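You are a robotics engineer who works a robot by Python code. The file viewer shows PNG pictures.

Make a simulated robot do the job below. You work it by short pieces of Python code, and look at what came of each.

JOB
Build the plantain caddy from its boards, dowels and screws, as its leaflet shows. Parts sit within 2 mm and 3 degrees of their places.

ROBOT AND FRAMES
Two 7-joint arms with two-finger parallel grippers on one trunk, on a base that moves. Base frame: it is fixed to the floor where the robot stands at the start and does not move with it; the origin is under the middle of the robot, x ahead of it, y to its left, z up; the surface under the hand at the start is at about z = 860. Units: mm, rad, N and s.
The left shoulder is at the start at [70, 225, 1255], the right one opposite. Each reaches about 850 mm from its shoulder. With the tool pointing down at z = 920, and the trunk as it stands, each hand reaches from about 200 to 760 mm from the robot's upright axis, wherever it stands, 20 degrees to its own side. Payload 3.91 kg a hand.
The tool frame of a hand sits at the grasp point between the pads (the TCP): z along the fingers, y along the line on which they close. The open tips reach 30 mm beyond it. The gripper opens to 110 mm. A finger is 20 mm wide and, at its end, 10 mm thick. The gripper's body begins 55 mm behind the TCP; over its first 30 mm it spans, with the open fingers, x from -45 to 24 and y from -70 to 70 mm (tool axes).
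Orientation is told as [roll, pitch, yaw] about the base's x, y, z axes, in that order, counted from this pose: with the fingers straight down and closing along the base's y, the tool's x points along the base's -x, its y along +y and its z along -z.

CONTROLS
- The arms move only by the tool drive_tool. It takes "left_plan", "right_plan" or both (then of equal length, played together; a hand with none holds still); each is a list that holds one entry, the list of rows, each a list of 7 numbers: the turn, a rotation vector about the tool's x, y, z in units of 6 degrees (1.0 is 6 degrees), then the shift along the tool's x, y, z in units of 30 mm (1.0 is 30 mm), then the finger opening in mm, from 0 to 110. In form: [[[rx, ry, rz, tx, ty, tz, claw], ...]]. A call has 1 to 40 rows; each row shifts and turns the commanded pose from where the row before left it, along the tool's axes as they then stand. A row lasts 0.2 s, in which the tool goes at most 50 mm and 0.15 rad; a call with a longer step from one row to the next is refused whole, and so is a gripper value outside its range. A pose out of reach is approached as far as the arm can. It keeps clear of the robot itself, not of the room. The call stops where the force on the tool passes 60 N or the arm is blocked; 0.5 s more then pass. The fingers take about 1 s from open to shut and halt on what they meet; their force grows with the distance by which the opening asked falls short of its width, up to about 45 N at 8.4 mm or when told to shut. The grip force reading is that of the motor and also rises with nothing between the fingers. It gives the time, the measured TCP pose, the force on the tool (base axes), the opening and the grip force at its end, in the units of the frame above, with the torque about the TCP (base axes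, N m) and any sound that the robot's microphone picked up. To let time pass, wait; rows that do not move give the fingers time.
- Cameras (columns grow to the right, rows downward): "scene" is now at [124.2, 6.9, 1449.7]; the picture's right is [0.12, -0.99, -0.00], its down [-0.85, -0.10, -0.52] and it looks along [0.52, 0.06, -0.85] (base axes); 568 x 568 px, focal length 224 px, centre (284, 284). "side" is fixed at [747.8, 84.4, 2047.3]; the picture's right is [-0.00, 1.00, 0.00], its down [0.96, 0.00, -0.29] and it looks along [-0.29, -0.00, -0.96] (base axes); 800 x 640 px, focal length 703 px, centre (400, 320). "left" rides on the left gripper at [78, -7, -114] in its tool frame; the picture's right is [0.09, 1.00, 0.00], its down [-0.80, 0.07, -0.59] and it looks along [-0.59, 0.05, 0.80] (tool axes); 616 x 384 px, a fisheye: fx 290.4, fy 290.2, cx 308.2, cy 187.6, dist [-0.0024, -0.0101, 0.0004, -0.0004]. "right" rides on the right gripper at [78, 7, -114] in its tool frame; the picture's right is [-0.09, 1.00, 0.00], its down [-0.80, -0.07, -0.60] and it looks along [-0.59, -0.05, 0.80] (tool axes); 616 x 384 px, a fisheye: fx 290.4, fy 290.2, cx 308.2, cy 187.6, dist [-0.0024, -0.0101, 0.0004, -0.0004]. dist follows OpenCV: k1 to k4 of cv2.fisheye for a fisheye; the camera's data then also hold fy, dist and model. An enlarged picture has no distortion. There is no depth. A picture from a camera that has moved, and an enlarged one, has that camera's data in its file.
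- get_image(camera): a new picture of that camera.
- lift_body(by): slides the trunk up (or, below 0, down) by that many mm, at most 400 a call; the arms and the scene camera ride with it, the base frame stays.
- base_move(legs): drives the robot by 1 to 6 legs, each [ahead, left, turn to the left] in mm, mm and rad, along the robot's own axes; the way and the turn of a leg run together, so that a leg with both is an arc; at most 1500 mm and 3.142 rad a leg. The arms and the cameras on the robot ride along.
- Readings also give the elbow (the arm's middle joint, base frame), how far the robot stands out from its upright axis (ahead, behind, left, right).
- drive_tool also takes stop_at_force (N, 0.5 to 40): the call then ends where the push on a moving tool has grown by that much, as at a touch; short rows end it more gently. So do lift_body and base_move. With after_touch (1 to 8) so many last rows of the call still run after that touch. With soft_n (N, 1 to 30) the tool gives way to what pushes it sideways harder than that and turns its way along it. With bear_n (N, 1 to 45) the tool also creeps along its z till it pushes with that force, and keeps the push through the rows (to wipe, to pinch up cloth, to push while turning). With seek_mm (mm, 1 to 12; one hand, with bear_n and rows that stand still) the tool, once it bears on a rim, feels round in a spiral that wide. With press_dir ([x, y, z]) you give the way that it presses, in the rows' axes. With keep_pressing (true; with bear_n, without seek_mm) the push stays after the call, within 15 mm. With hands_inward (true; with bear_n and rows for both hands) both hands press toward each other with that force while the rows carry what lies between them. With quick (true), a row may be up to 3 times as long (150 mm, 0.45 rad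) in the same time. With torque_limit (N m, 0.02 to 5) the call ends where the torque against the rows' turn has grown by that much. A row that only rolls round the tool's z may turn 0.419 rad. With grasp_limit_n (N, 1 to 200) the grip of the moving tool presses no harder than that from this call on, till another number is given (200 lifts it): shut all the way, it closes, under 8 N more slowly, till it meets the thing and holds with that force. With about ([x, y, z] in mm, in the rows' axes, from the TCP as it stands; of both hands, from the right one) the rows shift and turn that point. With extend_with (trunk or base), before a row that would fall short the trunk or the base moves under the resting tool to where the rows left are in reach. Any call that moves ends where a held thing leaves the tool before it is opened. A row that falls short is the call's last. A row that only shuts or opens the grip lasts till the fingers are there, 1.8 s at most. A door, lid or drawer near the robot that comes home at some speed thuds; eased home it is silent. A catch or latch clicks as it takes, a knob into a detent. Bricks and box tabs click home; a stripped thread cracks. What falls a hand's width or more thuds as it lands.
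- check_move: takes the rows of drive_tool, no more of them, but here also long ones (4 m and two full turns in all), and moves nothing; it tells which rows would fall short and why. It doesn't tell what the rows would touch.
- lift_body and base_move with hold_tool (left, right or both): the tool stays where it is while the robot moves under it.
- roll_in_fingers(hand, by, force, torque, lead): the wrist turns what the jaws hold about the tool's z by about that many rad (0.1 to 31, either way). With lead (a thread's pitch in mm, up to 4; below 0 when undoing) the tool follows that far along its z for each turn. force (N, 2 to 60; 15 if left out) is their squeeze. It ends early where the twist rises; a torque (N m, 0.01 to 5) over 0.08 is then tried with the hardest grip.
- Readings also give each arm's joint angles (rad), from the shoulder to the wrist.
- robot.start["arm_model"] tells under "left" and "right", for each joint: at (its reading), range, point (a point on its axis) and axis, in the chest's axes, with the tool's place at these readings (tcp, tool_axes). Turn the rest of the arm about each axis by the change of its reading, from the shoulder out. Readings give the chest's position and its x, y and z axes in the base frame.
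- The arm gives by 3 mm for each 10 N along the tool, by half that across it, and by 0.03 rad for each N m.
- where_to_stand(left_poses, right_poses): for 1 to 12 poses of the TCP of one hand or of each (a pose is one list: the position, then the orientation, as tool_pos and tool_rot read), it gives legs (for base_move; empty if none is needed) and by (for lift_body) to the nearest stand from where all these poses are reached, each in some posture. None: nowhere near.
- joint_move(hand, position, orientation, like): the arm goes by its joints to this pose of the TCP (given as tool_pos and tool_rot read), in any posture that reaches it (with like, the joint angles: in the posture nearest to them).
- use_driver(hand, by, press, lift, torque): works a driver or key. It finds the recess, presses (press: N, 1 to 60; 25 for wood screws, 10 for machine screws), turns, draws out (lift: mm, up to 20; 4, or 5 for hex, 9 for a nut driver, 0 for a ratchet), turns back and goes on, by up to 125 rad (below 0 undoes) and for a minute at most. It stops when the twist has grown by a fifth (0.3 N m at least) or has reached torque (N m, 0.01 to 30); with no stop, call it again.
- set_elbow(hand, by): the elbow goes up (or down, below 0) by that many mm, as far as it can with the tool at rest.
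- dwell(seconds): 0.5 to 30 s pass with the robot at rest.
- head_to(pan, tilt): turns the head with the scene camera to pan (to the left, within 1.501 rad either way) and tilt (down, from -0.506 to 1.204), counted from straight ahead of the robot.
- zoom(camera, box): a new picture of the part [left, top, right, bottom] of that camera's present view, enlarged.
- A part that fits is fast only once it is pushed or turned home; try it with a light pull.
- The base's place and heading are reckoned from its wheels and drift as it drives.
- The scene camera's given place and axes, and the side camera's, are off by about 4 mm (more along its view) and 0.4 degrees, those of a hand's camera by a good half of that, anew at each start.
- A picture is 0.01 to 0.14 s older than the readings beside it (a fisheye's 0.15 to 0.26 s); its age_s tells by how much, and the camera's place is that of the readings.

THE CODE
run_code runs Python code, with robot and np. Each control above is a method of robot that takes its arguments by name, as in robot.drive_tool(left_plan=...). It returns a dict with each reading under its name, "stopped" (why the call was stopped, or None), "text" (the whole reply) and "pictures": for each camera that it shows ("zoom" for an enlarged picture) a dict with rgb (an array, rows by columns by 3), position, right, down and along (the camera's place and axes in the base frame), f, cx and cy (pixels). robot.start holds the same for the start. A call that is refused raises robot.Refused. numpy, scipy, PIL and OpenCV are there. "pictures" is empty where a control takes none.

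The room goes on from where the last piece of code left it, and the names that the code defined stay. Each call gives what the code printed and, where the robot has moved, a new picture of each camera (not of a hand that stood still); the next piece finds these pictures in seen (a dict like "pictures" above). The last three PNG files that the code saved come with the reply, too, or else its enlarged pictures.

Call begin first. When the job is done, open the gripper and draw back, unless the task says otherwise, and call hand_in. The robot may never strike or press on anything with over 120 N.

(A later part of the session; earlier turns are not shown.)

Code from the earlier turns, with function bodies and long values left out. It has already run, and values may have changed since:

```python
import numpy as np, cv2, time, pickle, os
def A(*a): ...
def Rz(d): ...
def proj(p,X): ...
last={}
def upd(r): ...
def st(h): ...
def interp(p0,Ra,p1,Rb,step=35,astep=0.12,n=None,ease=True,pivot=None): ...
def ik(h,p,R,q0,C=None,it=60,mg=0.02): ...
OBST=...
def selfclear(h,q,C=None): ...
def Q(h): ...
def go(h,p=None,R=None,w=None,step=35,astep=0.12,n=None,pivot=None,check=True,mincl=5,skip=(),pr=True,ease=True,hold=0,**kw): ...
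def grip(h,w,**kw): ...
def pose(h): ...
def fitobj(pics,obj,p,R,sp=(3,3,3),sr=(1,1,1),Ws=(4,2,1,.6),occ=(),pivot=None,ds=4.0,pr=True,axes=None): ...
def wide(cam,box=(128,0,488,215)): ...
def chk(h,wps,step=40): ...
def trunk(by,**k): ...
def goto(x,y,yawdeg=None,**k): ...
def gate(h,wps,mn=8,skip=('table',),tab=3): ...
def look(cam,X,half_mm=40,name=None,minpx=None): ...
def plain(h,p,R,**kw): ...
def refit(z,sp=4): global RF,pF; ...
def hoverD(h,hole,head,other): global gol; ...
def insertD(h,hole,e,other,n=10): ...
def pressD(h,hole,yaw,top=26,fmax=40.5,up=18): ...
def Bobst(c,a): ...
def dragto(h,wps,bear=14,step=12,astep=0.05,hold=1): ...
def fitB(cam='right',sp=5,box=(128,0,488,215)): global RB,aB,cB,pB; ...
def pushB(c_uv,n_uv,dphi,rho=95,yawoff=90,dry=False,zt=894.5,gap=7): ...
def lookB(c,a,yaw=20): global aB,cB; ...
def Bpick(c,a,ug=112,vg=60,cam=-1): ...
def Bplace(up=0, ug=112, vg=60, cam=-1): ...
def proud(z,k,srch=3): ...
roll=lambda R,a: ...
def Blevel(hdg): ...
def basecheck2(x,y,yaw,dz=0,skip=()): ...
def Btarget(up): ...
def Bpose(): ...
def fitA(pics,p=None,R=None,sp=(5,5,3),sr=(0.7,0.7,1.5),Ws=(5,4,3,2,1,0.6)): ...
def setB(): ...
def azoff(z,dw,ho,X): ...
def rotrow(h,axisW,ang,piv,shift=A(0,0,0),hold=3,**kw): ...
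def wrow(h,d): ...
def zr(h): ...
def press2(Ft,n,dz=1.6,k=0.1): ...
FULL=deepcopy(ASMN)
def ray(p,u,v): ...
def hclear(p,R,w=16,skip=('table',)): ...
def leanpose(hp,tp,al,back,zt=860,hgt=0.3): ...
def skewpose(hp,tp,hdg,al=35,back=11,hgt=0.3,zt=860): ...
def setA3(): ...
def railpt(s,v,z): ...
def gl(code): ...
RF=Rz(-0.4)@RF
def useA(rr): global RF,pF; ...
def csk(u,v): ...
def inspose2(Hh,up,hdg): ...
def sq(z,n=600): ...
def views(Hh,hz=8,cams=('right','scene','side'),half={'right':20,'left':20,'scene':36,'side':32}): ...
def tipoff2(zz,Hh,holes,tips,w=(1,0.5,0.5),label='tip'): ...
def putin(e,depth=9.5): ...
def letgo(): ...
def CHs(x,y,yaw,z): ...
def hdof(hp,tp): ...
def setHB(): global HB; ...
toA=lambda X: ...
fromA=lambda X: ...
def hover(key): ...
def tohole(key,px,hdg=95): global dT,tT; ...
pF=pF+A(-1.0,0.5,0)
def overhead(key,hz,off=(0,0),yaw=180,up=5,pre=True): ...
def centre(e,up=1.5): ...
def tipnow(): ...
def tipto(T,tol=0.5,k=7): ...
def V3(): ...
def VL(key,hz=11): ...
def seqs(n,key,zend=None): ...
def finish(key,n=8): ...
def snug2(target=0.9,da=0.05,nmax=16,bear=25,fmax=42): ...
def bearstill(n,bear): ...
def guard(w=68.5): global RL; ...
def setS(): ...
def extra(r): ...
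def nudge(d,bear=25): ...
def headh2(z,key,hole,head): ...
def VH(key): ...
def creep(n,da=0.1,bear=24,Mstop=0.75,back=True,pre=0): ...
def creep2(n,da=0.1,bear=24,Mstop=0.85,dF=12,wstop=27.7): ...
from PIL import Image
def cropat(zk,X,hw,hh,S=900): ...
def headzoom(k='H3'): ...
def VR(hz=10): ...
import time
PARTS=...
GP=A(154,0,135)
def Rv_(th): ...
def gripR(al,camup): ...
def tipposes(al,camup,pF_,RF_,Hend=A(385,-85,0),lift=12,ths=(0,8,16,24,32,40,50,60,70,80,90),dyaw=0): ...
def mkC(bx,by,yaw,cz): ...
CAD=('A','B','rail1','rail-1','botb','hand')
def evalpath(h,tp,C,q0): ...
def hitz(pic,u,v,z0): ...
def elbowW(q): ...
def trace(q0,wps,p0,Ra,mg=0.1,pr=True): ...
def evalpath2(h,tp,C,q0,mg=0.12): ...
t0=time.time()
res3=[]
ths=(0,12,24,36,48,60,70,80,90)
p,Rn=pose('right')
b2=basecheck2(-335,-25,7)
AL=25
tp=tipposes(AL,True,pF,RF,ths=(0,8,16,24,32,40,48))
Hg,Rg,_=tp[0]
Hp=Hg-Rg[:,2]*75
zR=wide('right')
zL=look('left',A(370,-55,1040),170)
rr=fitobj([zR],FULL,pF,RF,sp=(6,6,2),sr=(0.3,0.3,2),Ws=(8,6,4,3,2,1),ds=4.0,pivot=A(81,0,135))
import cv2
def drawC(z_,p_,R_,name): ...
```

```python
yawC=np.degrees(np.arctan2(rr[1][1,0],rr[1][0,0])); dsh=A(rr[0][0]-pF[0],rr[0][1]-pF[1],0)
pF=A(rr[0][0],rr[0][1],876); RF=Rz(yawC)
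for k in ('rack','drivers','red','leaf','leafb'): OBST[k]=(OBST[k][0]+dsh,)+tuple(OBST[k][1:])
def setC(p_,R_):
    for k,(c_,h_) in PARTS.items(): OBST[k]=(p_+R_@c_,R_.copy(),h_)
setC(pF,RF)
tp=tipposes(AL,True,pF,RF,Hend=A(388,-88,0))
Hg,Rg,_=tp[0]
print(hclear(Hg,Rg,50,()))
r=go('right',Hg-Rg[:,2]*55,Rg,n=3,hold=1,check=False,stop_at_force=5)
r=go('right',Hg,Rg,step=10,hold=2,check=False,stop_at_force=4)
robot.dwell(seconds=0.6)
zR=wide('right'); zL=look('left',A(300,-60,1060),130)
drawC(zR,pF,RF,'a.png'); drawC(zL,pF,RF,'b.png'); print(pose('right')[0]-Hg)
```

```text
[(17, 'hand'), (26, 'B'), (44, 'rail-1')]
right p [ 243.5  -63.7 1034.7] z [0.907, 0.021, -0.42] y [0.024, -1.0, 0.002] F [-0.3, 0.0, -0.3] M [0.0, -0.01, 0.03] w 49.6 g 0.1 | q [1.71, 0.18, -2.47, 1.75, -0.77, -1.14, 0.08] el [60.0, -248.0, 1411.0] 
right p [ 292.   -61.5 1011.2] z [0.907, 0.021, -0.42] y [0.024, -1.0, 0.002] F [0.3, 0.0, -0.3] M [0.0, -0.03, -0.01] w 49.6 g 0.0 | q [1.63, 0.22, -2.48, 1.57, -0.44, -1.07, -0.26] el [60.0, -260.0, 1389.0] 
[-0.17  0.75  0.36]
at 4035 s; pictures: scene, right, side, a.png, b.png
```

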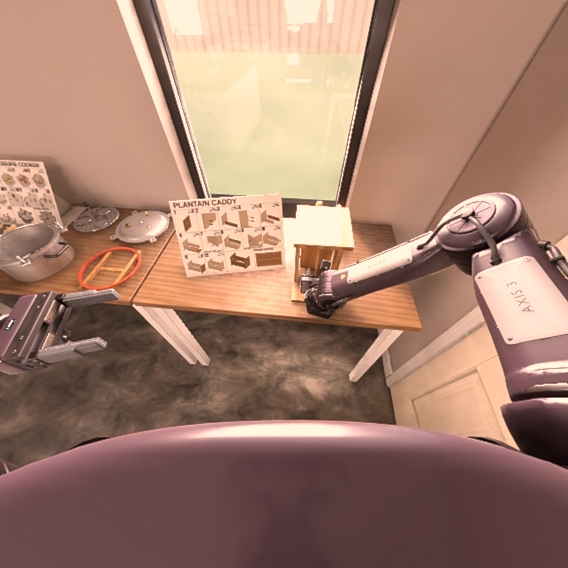

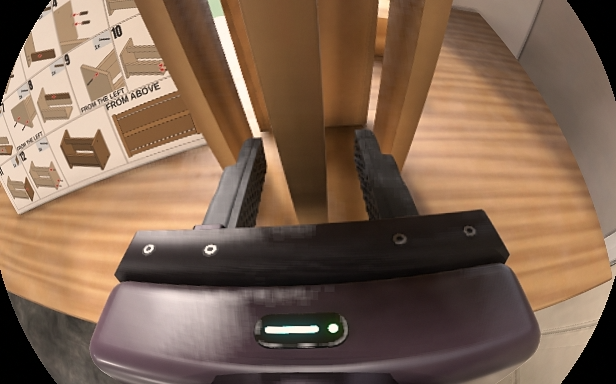

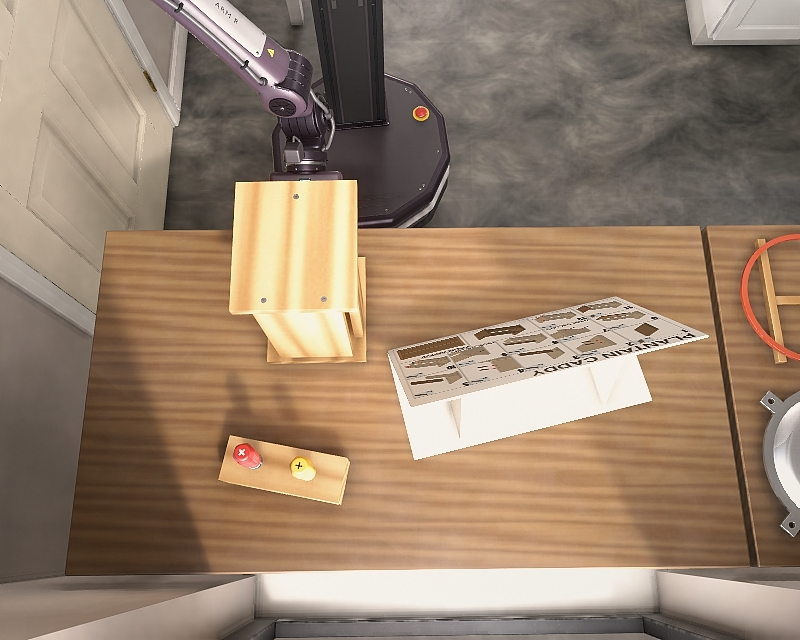

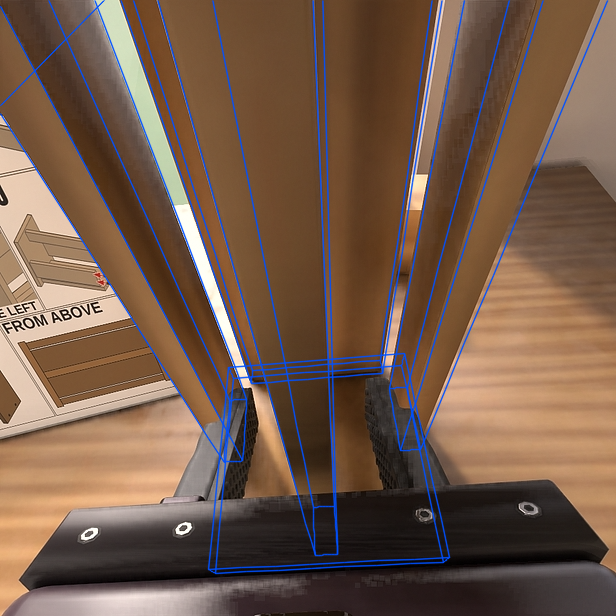

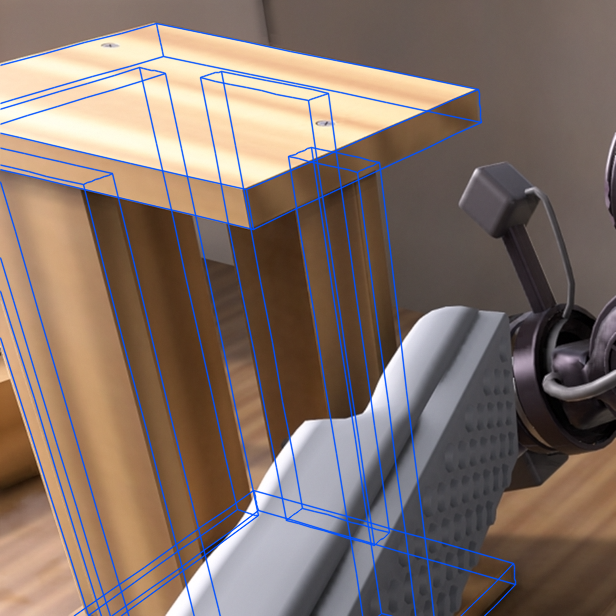

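```python
grip('right',24); st('right')
grip('right',0); 
r=robot.dwell(seconds=0.8); upd(r); st('right')
p,Rn=pose('right')
print(p-Hg)
```

```text
right p [ 292.1  -61.2 1011.6] z [0.908, 0.012, -0.418] y [0.014, -1.0, 0.003] F [-0.7, -0.1, 0.1] M [-0.01, 0.02, 0.01] w 23.7 g 0.0 | q [1.62, 0.22, -2.46, 1.57, -0.46, -1.07, -0.26] el [60.0, -260.0, 1384.0] 
right p [ 291.5  -61.6 1012.5] z [0.907, 0.016, -0.421] y [0.016, -1.0, -0.003] F [0.1, -0.5, 0.1] M [-0.13, -0.09, -0.06] w 15.3 g 45.0 | q [1.63, 0.22, -2.46, 1.57, -0.45, -1.07, -0.26] el [60.0, -261.0, 1385.0] 
[-0.05  0.86  1.5 ]
at 4038 s; pictures: scene, right, side
```

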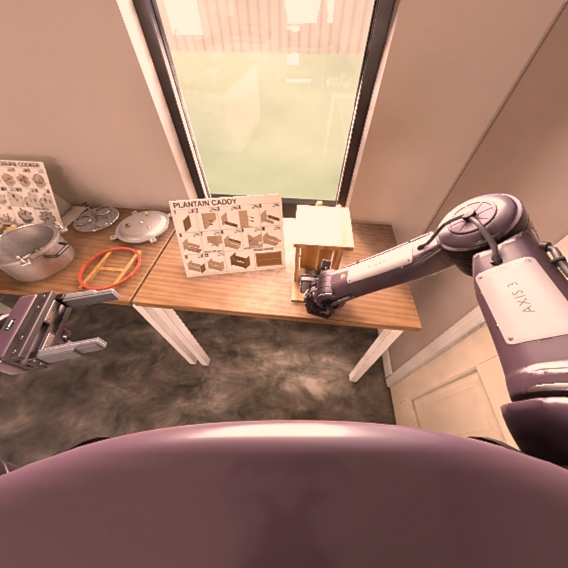

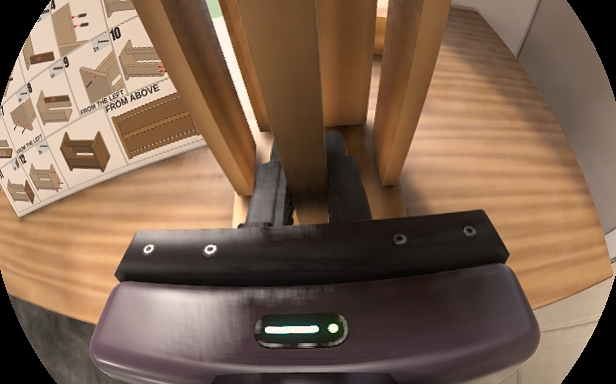

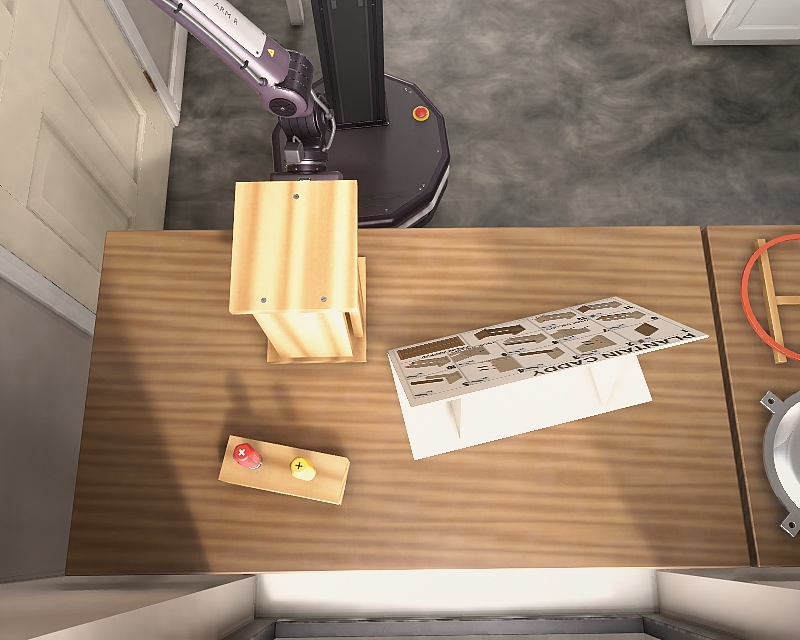

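```python
pG,RG=pose('right'); pF0,RF0=pF.copy(),RF.copy()
Ppiv=pF0+RF0@A(-14,0,-16)
RELR=RG.T@RF0; RELP=RG.T@(pF0-pG)
def arcpose(th,dz=0,dxy=(0,0)):
    Rw=RF0@Rv_(th)@RF0.T
    return Ppiv+Rw@(pG-Ppiv)+A(dxy[0],dxy[1],dz),Rw@RG
def cadnow():
    p_,R_=pose('right'); return p_+R_@RELP,R_@RELR
for k in CAD: OBST.pop(k,None)
for th,dz in ((3,1.5),(6,2.5),(12,3)):
    p_,R_=arcpose(th,dz)
    r=go('right',p_,R_,n=4,hold=2,check=False,stop_at_force=20)
    if r['stopped']: break
robot.dwell(seconds=0.5)
zR=wide('right'); zL=look('left',A(400,-60,1030),200)
pc,Rc=cadnow(); drawC(zL,pc,Rc,'b.png'); drawC(zR,pc,Rc,'a.png')
```

```text
right p [ 298.9  -63.5 1019.6] z [0.884, 0.02, -0.468] y [0.023, -1.0, 0.0] F [-0.5, -1.3, -5.0] M [0.16, -0.1, 0.21] w 15.3 g 44.9 | q [1.61, 0.32, -2.37, 1.58, -0.43, -1.02, -0.41] el [55.0, -288.0, 1380.0] 
right p [ 311.2  -60.  1030.5] z [0.848, 0.009, -0.529] y [0.011, -1.0, 0.001] F [0.5, 0.0, -10.3] M [-0.02, 0.53, -0.03] w 15.3 g 44.8 | q [1.58, 0.39, -2.21, 1.57, -0.51, -0.95, -0.5] el [54.0, -308.0, 1372.0] 
right p [ 326.4  -61.3 1048.2] z [0.801, 0.022, -0.599] y [0.024, -1.0, -0.004] F [1.6, 0.2, -12.0] M [-0.25, 0.56, 0.1] w 15.3 g 45.4 | q [1.61, 0.42, -2.14, 1.55, -0.61, -0.81, -0.52] el [50.0, -315.0, 1383.0]
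at 4043 s; pictures: scene, right, side, b.png, a.png
```

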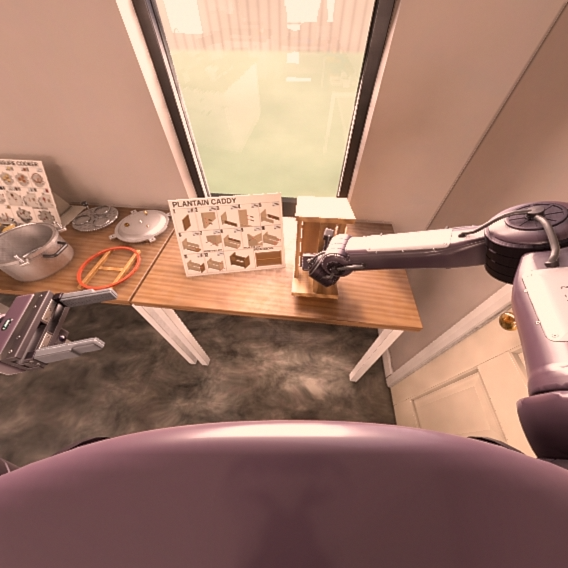

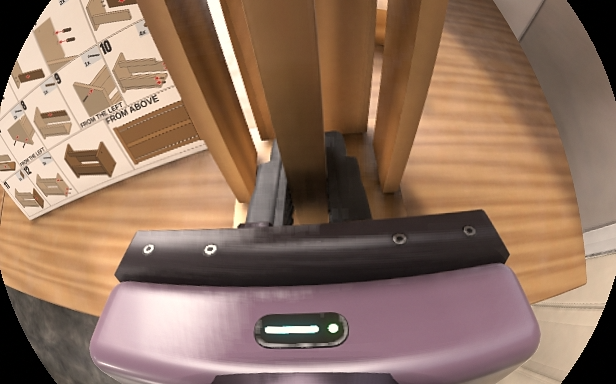

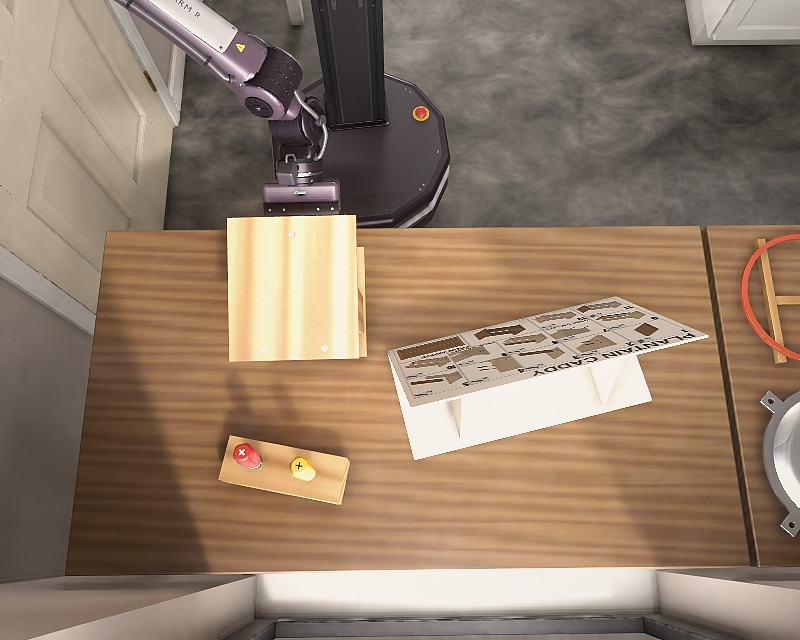

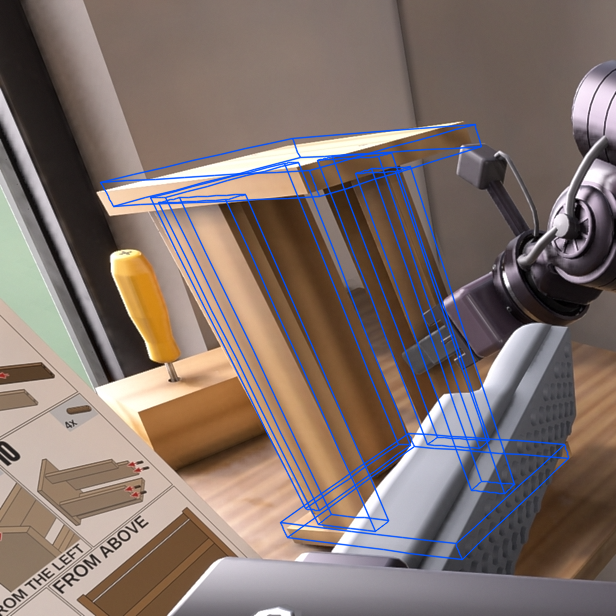

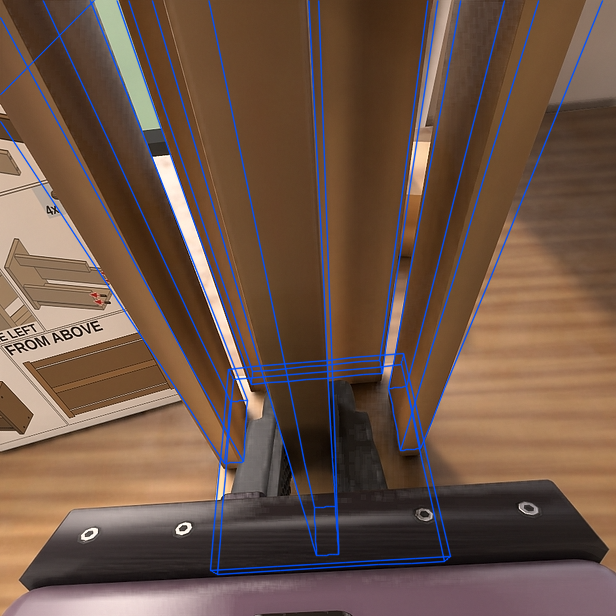

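```python
ps=robot.get_image(camera='side')['pictures']['side']
print('table front (side cam)',hitz(ps,150,231,860).round(0),hitz(ps,400,229,860).round(0))
print('A far corners (side cam)',hitz(ps,366,357,860).round(0))
print('rack near corners top',hitz(ps,230,436,928).round(0),hitz(ps,348,458,928).round(0))
print('leaflet corner',hitz(ps,388,352,862).round(0))
print('pivot',Ppiv,'corner model',pF0+RF0@A(-14,-85,-16))
Lg=np.linalg.norm((RF0.T@(pG-Ppiv))[[0,2]]); a0=np.degrees(np.arctan2((pG-Ppiv)[2],-(RF0.T@(pG-Ppiv))[0])); print(Lg,a0)
def thnow():
    z_=pose('right')[0][2]; return a0-(180-np.degrees(np.arcsin(min(1,(z_-860)/Lg))))
print(thnow())
```

```text
table front (side cam) [ 216. -377.  860.] [210.  82. 860.]
A far corners (side cam) [453.  24. 860.]
rack near corners top [ 599. -186.  928.] [633.   2. 928.]
leaflet corner [444.  62. 862.]
pivot [459.52 -59.22 860.  ] corner model [457.88  25.76 860.  ]
226.91499635875695 137.77391154709528
13.955899032083082
at 4043 s; pictures: none, as the robot has not moved
```

```python
def Hof(th,px,py,dz=0):
    a=np.radians(a0-th); d=-RF0[:,0]
    return A(px,py,860)+d*Lg*np.cos(a)+A(0,0,Lg*np.sin(a)+dz)
def Rof(thh): return RF0@Rv_(thh)@RF0.T@RG
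wps=[(Hof(21,450,-60),Rof(19)),(Hof(27,425,-62),Rof(25)),(Hof(27,365,-68),Rof(25))]
print([w_[0].round(0) for w_ in wps]); chk('right',wps+[(Hof(27,255,-79),Rof(25))])
for p_,R_ in wps:
    r=go('right',p_,R_,step=8,astep=0.03,hold=2,check=False,stop_at_force=15)
    print('   th',round(thnow(),1),r.get('heard'))
    if r['stopped']: break
robot.dwell(seconds=0.5)
def cadat(th):
    p_,R_=pose('right'); Rc=RF0@Rv_(th); return p_-Rc@(RF0.T@(pG-pF0)),Rc
zR=wide('right'); zL=look('left',A(370,-60,1030),220)
pc,Rc=cadat(thnow()); drawC(zL,pc,Rc,'b.png'); drawC(zR,pc,Rc,'a.png')
```

```text
[array([ 348.,  -62., 1063.]), array([ 345.,  -64., 1072.]), array([ 285.,  -70., 1072.])]
7 every row is in reach {'ok': True, 'cl': (210, 'table19'), 'sc': 123, 'mg': 0.3}
right p [ 347.8  -61.8 1063.5] z [0.726, 0.011, -0.688] y [0.014, -1.0, -0.001] F [1.6, 0.8, -11.3] M [-0.08, 0.51, 0.22] w 15.3 g 45.2 | q [1.65, 0.4, -2.07, 1.45, -0.75, -0.61, -0.5] el [51.0, -309.0, 1391.0] 
   th 21.5 None
right p [ 343.7  -64.1 1073.3] z [0.652, 0.013, -0.758] y [0.017, -1.0, -0.002] F [2.0, 0.6, -9.8] M [-0.21, 0.22, 0.11] w 15.3 g 45.3 | q [1.67, 0.41, -2.02, 1.42, -0.84, -0.49, -0.5] el [52.0, -311.0, 1399.0] 
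   th 27.8 None
right p [ 285.4  -68.6 1072.9] z [0.656, 0.009, -0.755] y [0.01, -1.0, -0.003] F [3.0, 0.3, -5.2] M [-0.2, -0.3, 0.13] w 15.3 g 45.2 | q [1.68, 0.49, -2.01, 1.66, -0.93, -0.62, -0.37] el [46.0, -336.0, 1403.0] 
   th 27.5 None
at 4050 s; pictures: scene, right, side, b.png, a.png
```

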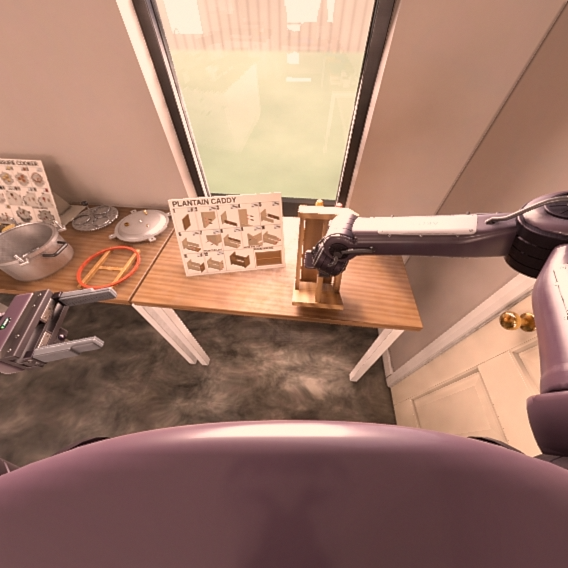

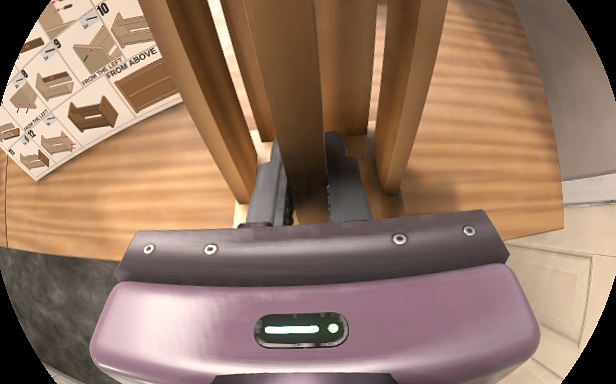

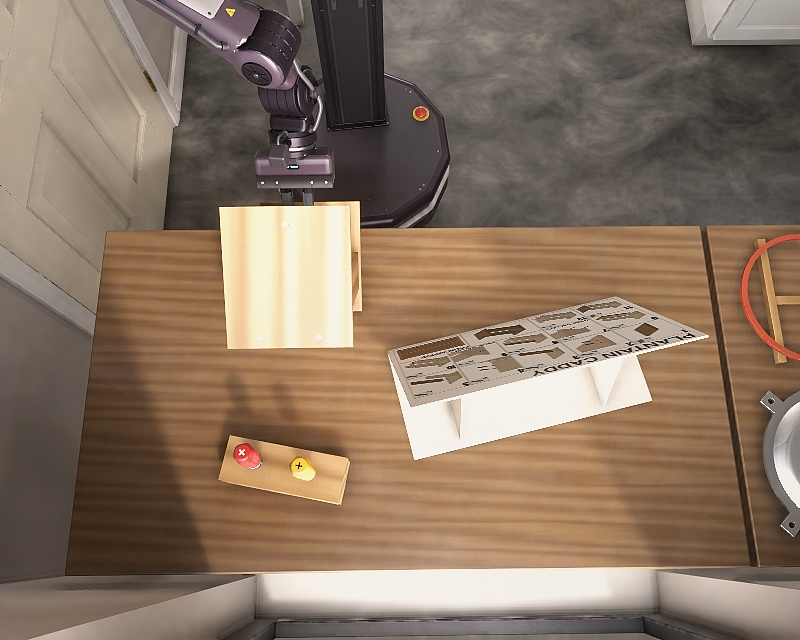

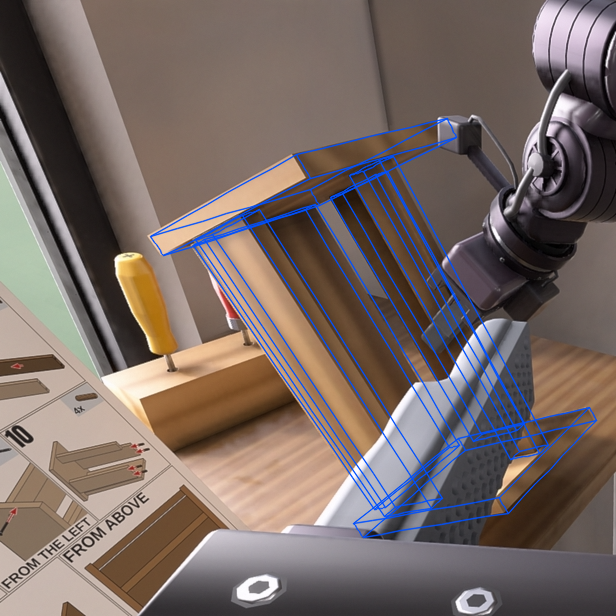

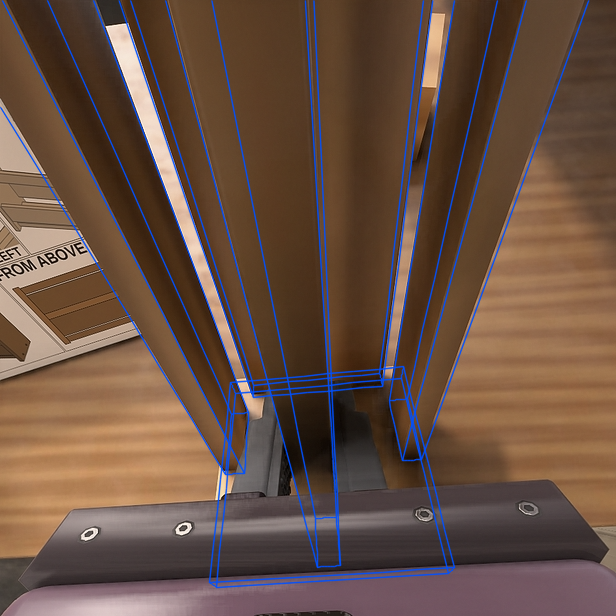

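```python
for p_,R_ in [(Hof(27,310,-74),Rof(25)),(Hof(27,258,-79),Rof(25))]:
    r=go('right',p_,R_,step=8,astep=0.03,hold=2,check=False,stop_at_force=15)
    print('   th',round(thnow(),1),r.get('heard'))
    if r['stopped']: break
robot.dwell(seconds=0.5)
zL=look('left',A(270,-70,1020),220); zD=look('side',A(260,-70,960),220)
pc,Rc=cadat(thnow()); drawC(zL,pc,Rc,'b.png'); drawC(zD,pc,Rc,'a.png'); print('pivot',pc+Rc@A(-14,0,-16))
chk('right',[(Hof(t_,258,-79),Rof(t_-3)) for t_ in (35,42,48,54,60,66,72,78,84,90)])
```

```text
right p [ 229.2  -74.5 1072.9] z [0.644, 0.012, -0.765] y [0.016, -1.0, -0.002] F [4.2, 1.2, -5.2] M [-0.17, -0.47, 0.22] w 15.3 g 45.2 | q [1.7, 0.54, -2.01, 1.86, -1.04, -0.69, -0.22] el [38.0, -350.0, 1401.0] 
   th 27.5 None
right p [ 178.3  -81.9 1073.2] z [0.644, 0.01, -0.765] y [0.014, -1.0, -0.001] F [5.5, 1.6, -5.8] M [0.01, -0.47, 0.12] w 15.3 g 44.6 | q [1.7, 0.56, -2.0, 2.03, -1.17, -0.77, -0.04] el [38.0, -354.0, 1398.0] 
   th 27.8 None
pivot [255.99 -81.26 860.  ]
10 right hand would fall short: row 7, 8, 9, 10 (row 7: joint 3 at its end (1 is at the shoulder); short by 12.0 mm and 0.052 rad; no clear posture reaches the last pose from here; it does with the base 200.0 mm ahead and 0.0 to the left; with extend_with the robot looks for a place from which the rows are in reach) {'ok': False, 'cl': (181, 'leaf18'), 'sc': 102, 'mg': 0.02}
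at 4057 s; pictures: scene, right, side, b.png, a.png
```

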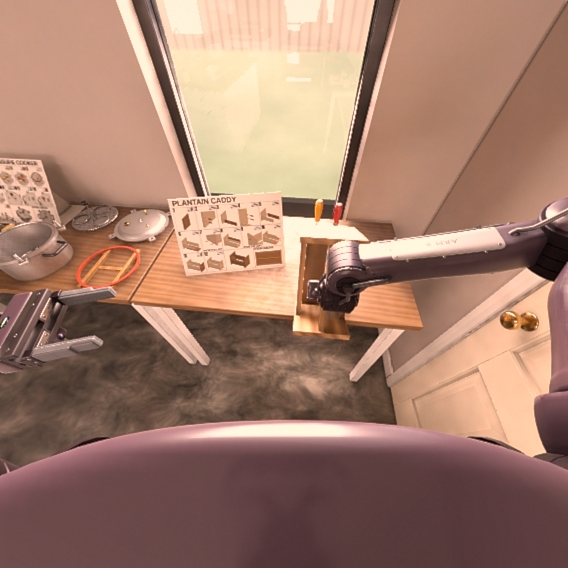

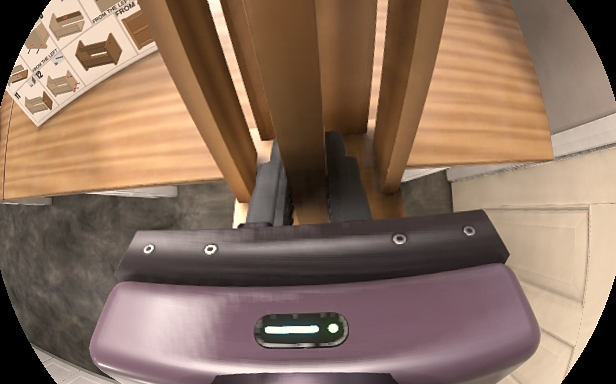

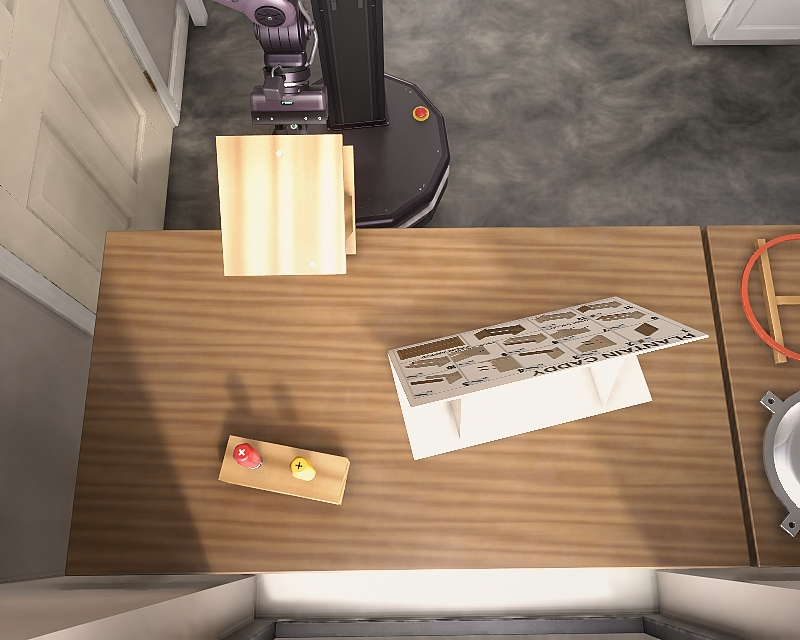

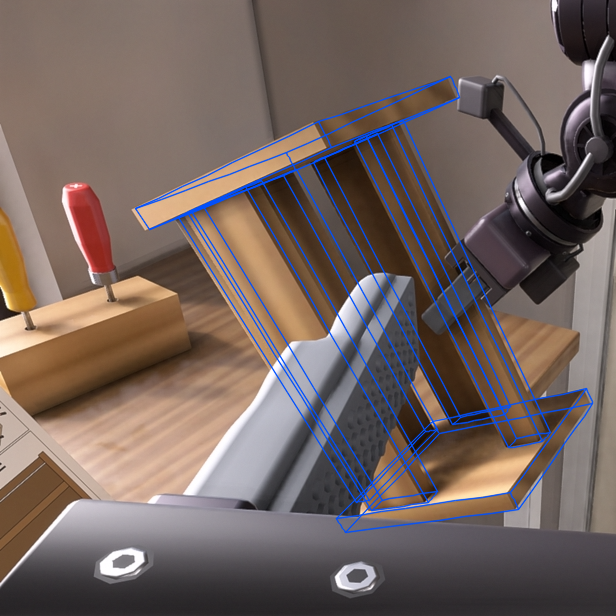

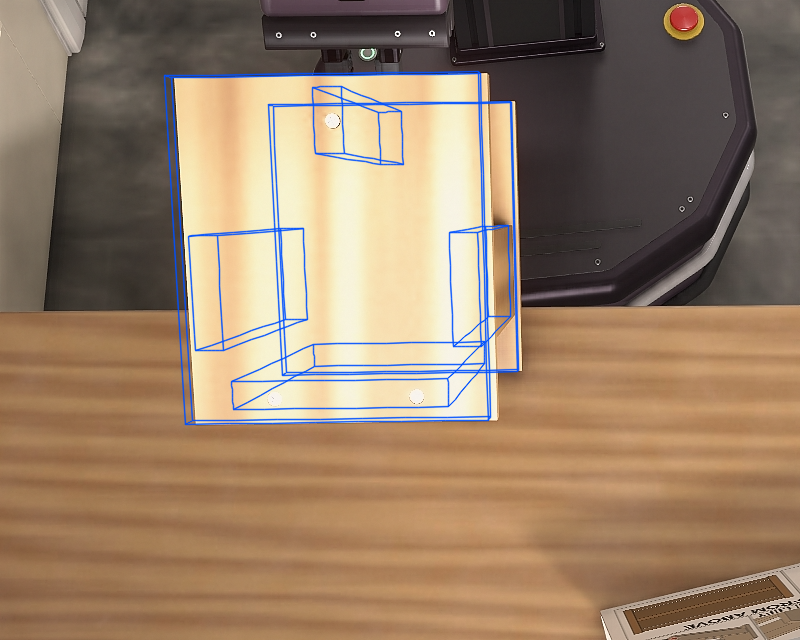

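```python
px,py=256,-80
dz=-0.5; thh=25
for th in (31,35,39,43,47,51,55,59,63):
    thh=25+(th-27)*0.82
    r=go('right',Hof(th,px,py,dz),Rof(thh),n=4,hold=3,check=False,stop_at_force=15,pr=False)
    F=np.array(r['right_force']); M=np.array(r['right_moment'])
    print(th,pose('right')[0].round(1),'F',F,'M',M,'dz',round(dz,1),'q',Q('right').round(2),r['stopped'],r.get('heard'))
    if r['stopped'] or abs(F[0])>9: break
    dz+=np.clip((F[2]+6.0)*0.2,-1,1)
robot.dwell(seconds=0.5)
zL=look('left',A(300,-70,1000),220); zD=look('side',A(330,-70,960),220); zR=wide('right')
pc,Rc=cadat(th); drawC(zL,pc,Rc,'b.png'); drawC(zD,pc,Rc,'a.png'); drawC(zR,pc,Rc,'c.png'); print('pivot',pc+Rc@A(-14,0,-16))
```

```text
31 [ 189.5  -80.5 1078.2] F [ 2.7 -1.  -3.9] M [ 0.05 -0.13  0.05] dz -0.5 q [ 1.74  0.56 -1.99  1.98 -1.15 -0.64 -0.1 ] None None
35 [ 205.6  -81.7 1081.8] F [-0.5  1.3  1.7] M [ 0.06  0.57 -0.02] dz -0.1 q [ 1.74  0.56 -1.96  1.91 -1.14 -0.52 -0.18] None None
39 [ 221.1  -79.4 1084.3] F [ 0.1 -0.7  1. ] M [-0.01  0.56 -0.01] dz 0.9 q [ 1.74  0.56 -1.95  1.83 -1.14 -0.44 -0.23] None None
43 [ 236.5  -80.1 1086.8] F [ 0.8  2.2 -5.3] M [0.02 0.58 0.05] dz 1.9 q [ 1.74  0.54 -1.93  1.75 -1.14 -0.36 -0.3 ] None None
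47 [ 253.3  -81.4 1086.2] F [ 2.3  0.8 -8.9] M [0.04 0.54 0.12] dz 2.1 q [ 1.74  0.52 -1.92  1.64 -1.15 -0.27 -0.36] None None
51 [ 270.1  -80.9 1088.2] F [  0.1   1.  -17. ] M [-0.03  0.55  0.01] dz 1.5 q [ 1.73  0.48 -1.9   1.53 -1.17 -0.18 -0.42] None None
55 [ 284.5  -78.9 1087.9] F [ -1.1   1.2 -15.8] M [0.01 0.46 0.01] dz 0.5 q [ 1.72  0.43 -1.9   1.42 -1.19 -0.1  -0.47] None None
59 [ 299.7  -77.9 1082.6] F [ -1.3  -0.1 -16.6] M [0.02 0.35 0.  ] dz -0.5 q [ 1.71  0.37 -1.91  1.25 -1.2   0.   -0.57] None None
63 [ 315.8  -79.1 1078.4] F [ -0.2  -0.4 -17.4] M [ 0.01  0.24 -0.02] dz -1.5 q [ 1.69  0.29 -1.92  1.08 -1.22  0.09 -0.65] None None
pivot [255.65 -81.72 859.14]
at 4073 s; pictures: scene, right, side, b.png, a.png, c.png
```

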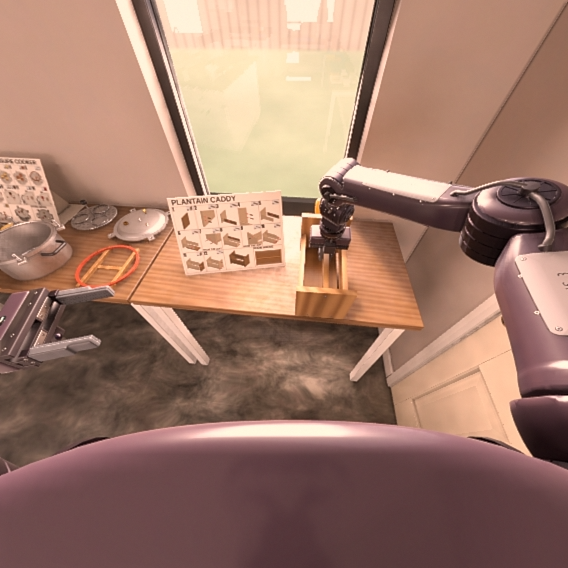

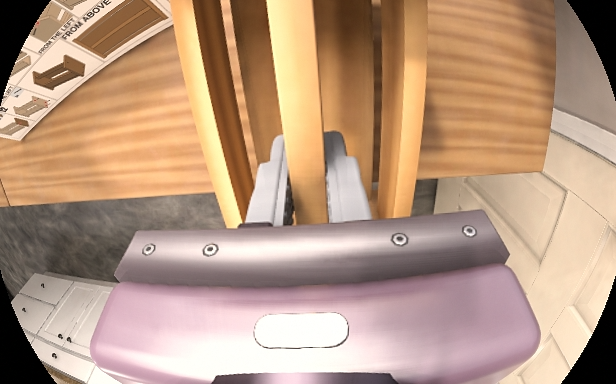

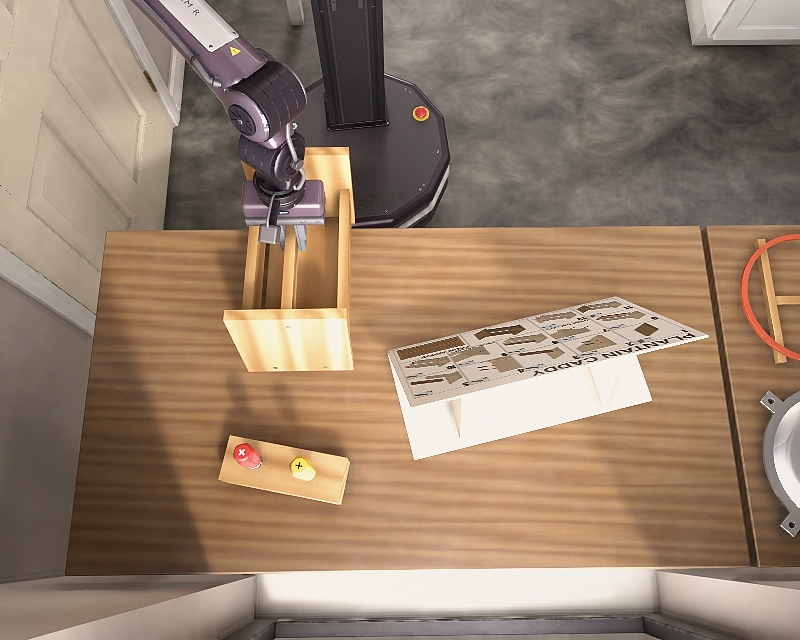

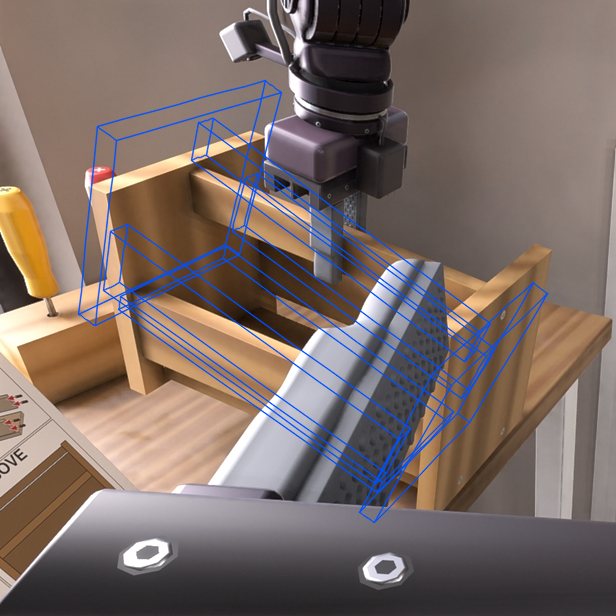

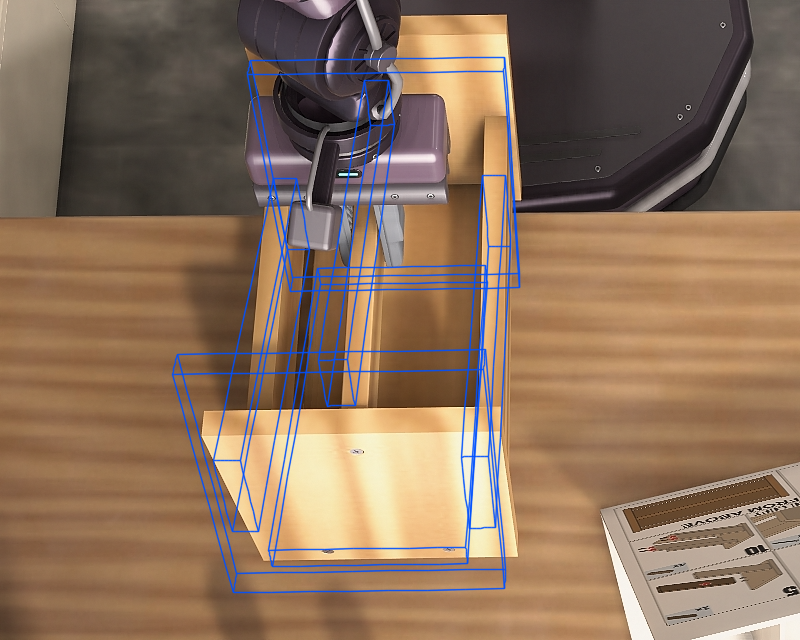

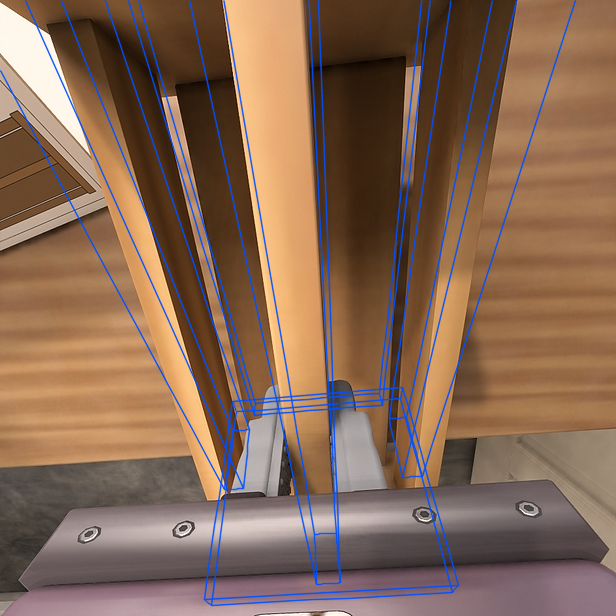

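```python
pc,Rc=cadat(81)
rr=fitobj([zR,zL],FULL,pc,Rc,sp=(6,6,6),sr=(3,3,3),Ws=(10,8,6,4,3,2,1),ds=4.0,pivot=GP)
pc,Rc=rr[0],rr[1]
def report(pc,Rc):
    p_,R_=pose('right')
    print('grip in F',(Rc.T@(p_-pc)).round(1),'u axis',Rc[:,0].round(3),'n axis',Rc[:,2].round(3),'v',Rc[:,1].round(3))
    for n_ in (-16,286):
        for v_ in (-85,85): print('  foot',n_,v_,(pc+Rc@A(-14,v_,n_)).round(1))
report(pc,Rc)
drawC(zL,pc,Rc,'b.png'); drawC(zR,pc,Rc,'c.png'); st('right')
```

```text
fit n [546, 955] in 0.45 d [ 5.22 -4.08 -5.69] rot [-0.39 -0.07 -0.21] sd [0.15 0.22 0.04] [0.02 0.01 0.01]
grip in F [159.5   1.  133.5] u axis [-0.16  0.    0.99] n axis [0.99 0.02 0.16] v [ 0.02 -1.    0.01]
  foot -16 -85 [193.6   3.  882.6]
  foot -16 85 [ 196.3 -167.   883.8]
  foot 286 -85 [491.8   8.  930.1]
  foot 286 85 [ 494.5 -162.   931.3]
right p [ 315.21  -79.71 1078.09] z [0.183, -0.002, -0.983] y [0.019, -1.0, 0.006] F [-0.2, -0.4, -17.4] M [0.01, 0.24, -0.02] w 15.3 g 44.4 | q [1.69, 0.29, -1.92, 1.08, -1.22, 0.09, -0.65] el [58.0, -276.0, 1397.0]
at 4073 s; pictures: b.png, c.png
```

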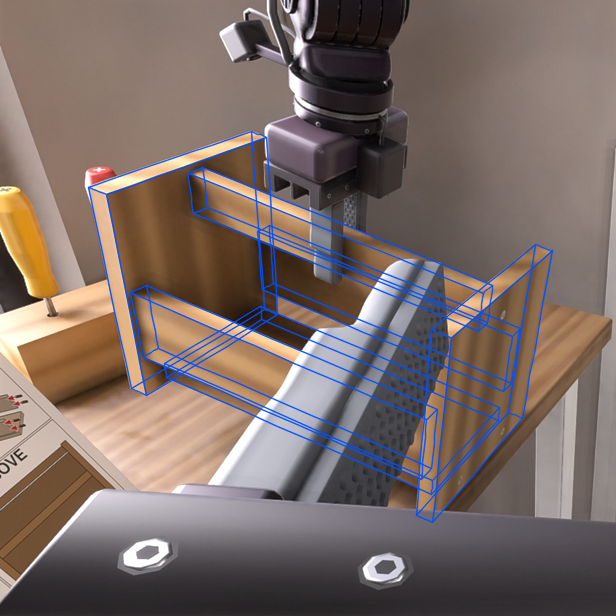

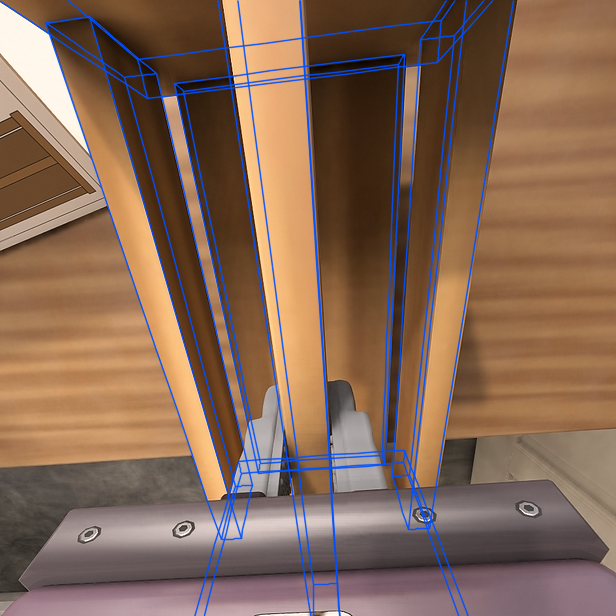

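```python
p,Rn=pose('right'); RELR=Rn.T@Rc; RELP=Rn.T@(pc-p)
Rcl=Rz(1.0)@np.c_[A(0,0,1),A(0,-1,0),A(1,0,0)]
Rlev=Rcl@RELR.T
print(Rlev[:,2]); chk('right',[(p+A(0,0,2),Rlev)])
r=go('right',p+A(0,0,2),Rlev,astep=0.02,hold=2,check=False,stop_at_force=12)
if not r['stopped']:
    r=robot.base_move(legs=[[170,0,0]],hold_tool='right'); upd(r); print(r['stopped'],r.get('heard'),last['robot x, y, heading'])
r=robot.dwell(seconds=0.8); upd(r); st('right')
zR=wide('right'); zL=look('left',A(330,-80,990),220)
pc,Rc=cadnow()
rr=fitobj([zR,zL],FULL,pc,Rc,sp=(5,5,5),sr=(2,2,2),Ws=(8,6,4,3,2,1),ds=4.0,pivot=GP); pc,Rc=rr[0],rr[1]; report(pc,Rc)
drawC(zL,pc,Rc,'b.png')
```

```text
[ 0.03  0.   -1.  ]
2 every row is in reach {'ok': True, 'cl': (235, 'leaf18'), 'sc': 133, 'mg': 0.13}
right p [ 316.3  -79.5 1078.1] z [0.027, 0.003, -1.0] y [0.016, -1.0, -0.003] F [0.5, -0.1, -17.0] M [0.01, 0.04, -0.03] w 15.3 g 44.4 | q [1.69, 0.15, -2.02, 0.83, -1.3, 0.36, -0.76] el [58.0, -234.0, 1401.0] 
None None [-167.9, -4.6, 0.12]
right p [ 312.6  -77.7 1077.9] z [0.022, 0.004, -1.0] y [0.021, -1.0, -0.004] F [0.0, 0.7, -16.6] M [0.01, -0.02, -0.01] w 15.3 g 45.4 | q [1.74, 0.59, -1.88, 1.8, -1.32, 0.07, -0.28] el [202.0, -338.0, 1416.0] 
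fit n [544, 1126] in 0.60 d [ 0.93 -0.08  1.68] rot [ 0.07 -0.03  0.1 ] sd [0.15 0.18 0.04] [0.01 0.01 0.01]
grip in F [157.9  -0.1 133. ] u axis [ 0. -0.  1.] n axis [ 1.    0.02 -0.  ] v [ 0.02 -1.   -0.  ]
  foot -16 -85 [162.    4.7 907.3]
  foot -16 85 [ 165.5 -165.3  906.6]
  foot 286 -85 [463.9  10.8 906.6]
  foot 286 85 [ 467.4 -159.1  905.9]
at 4082 s; pictures: scene, right, left, side, b.png
```

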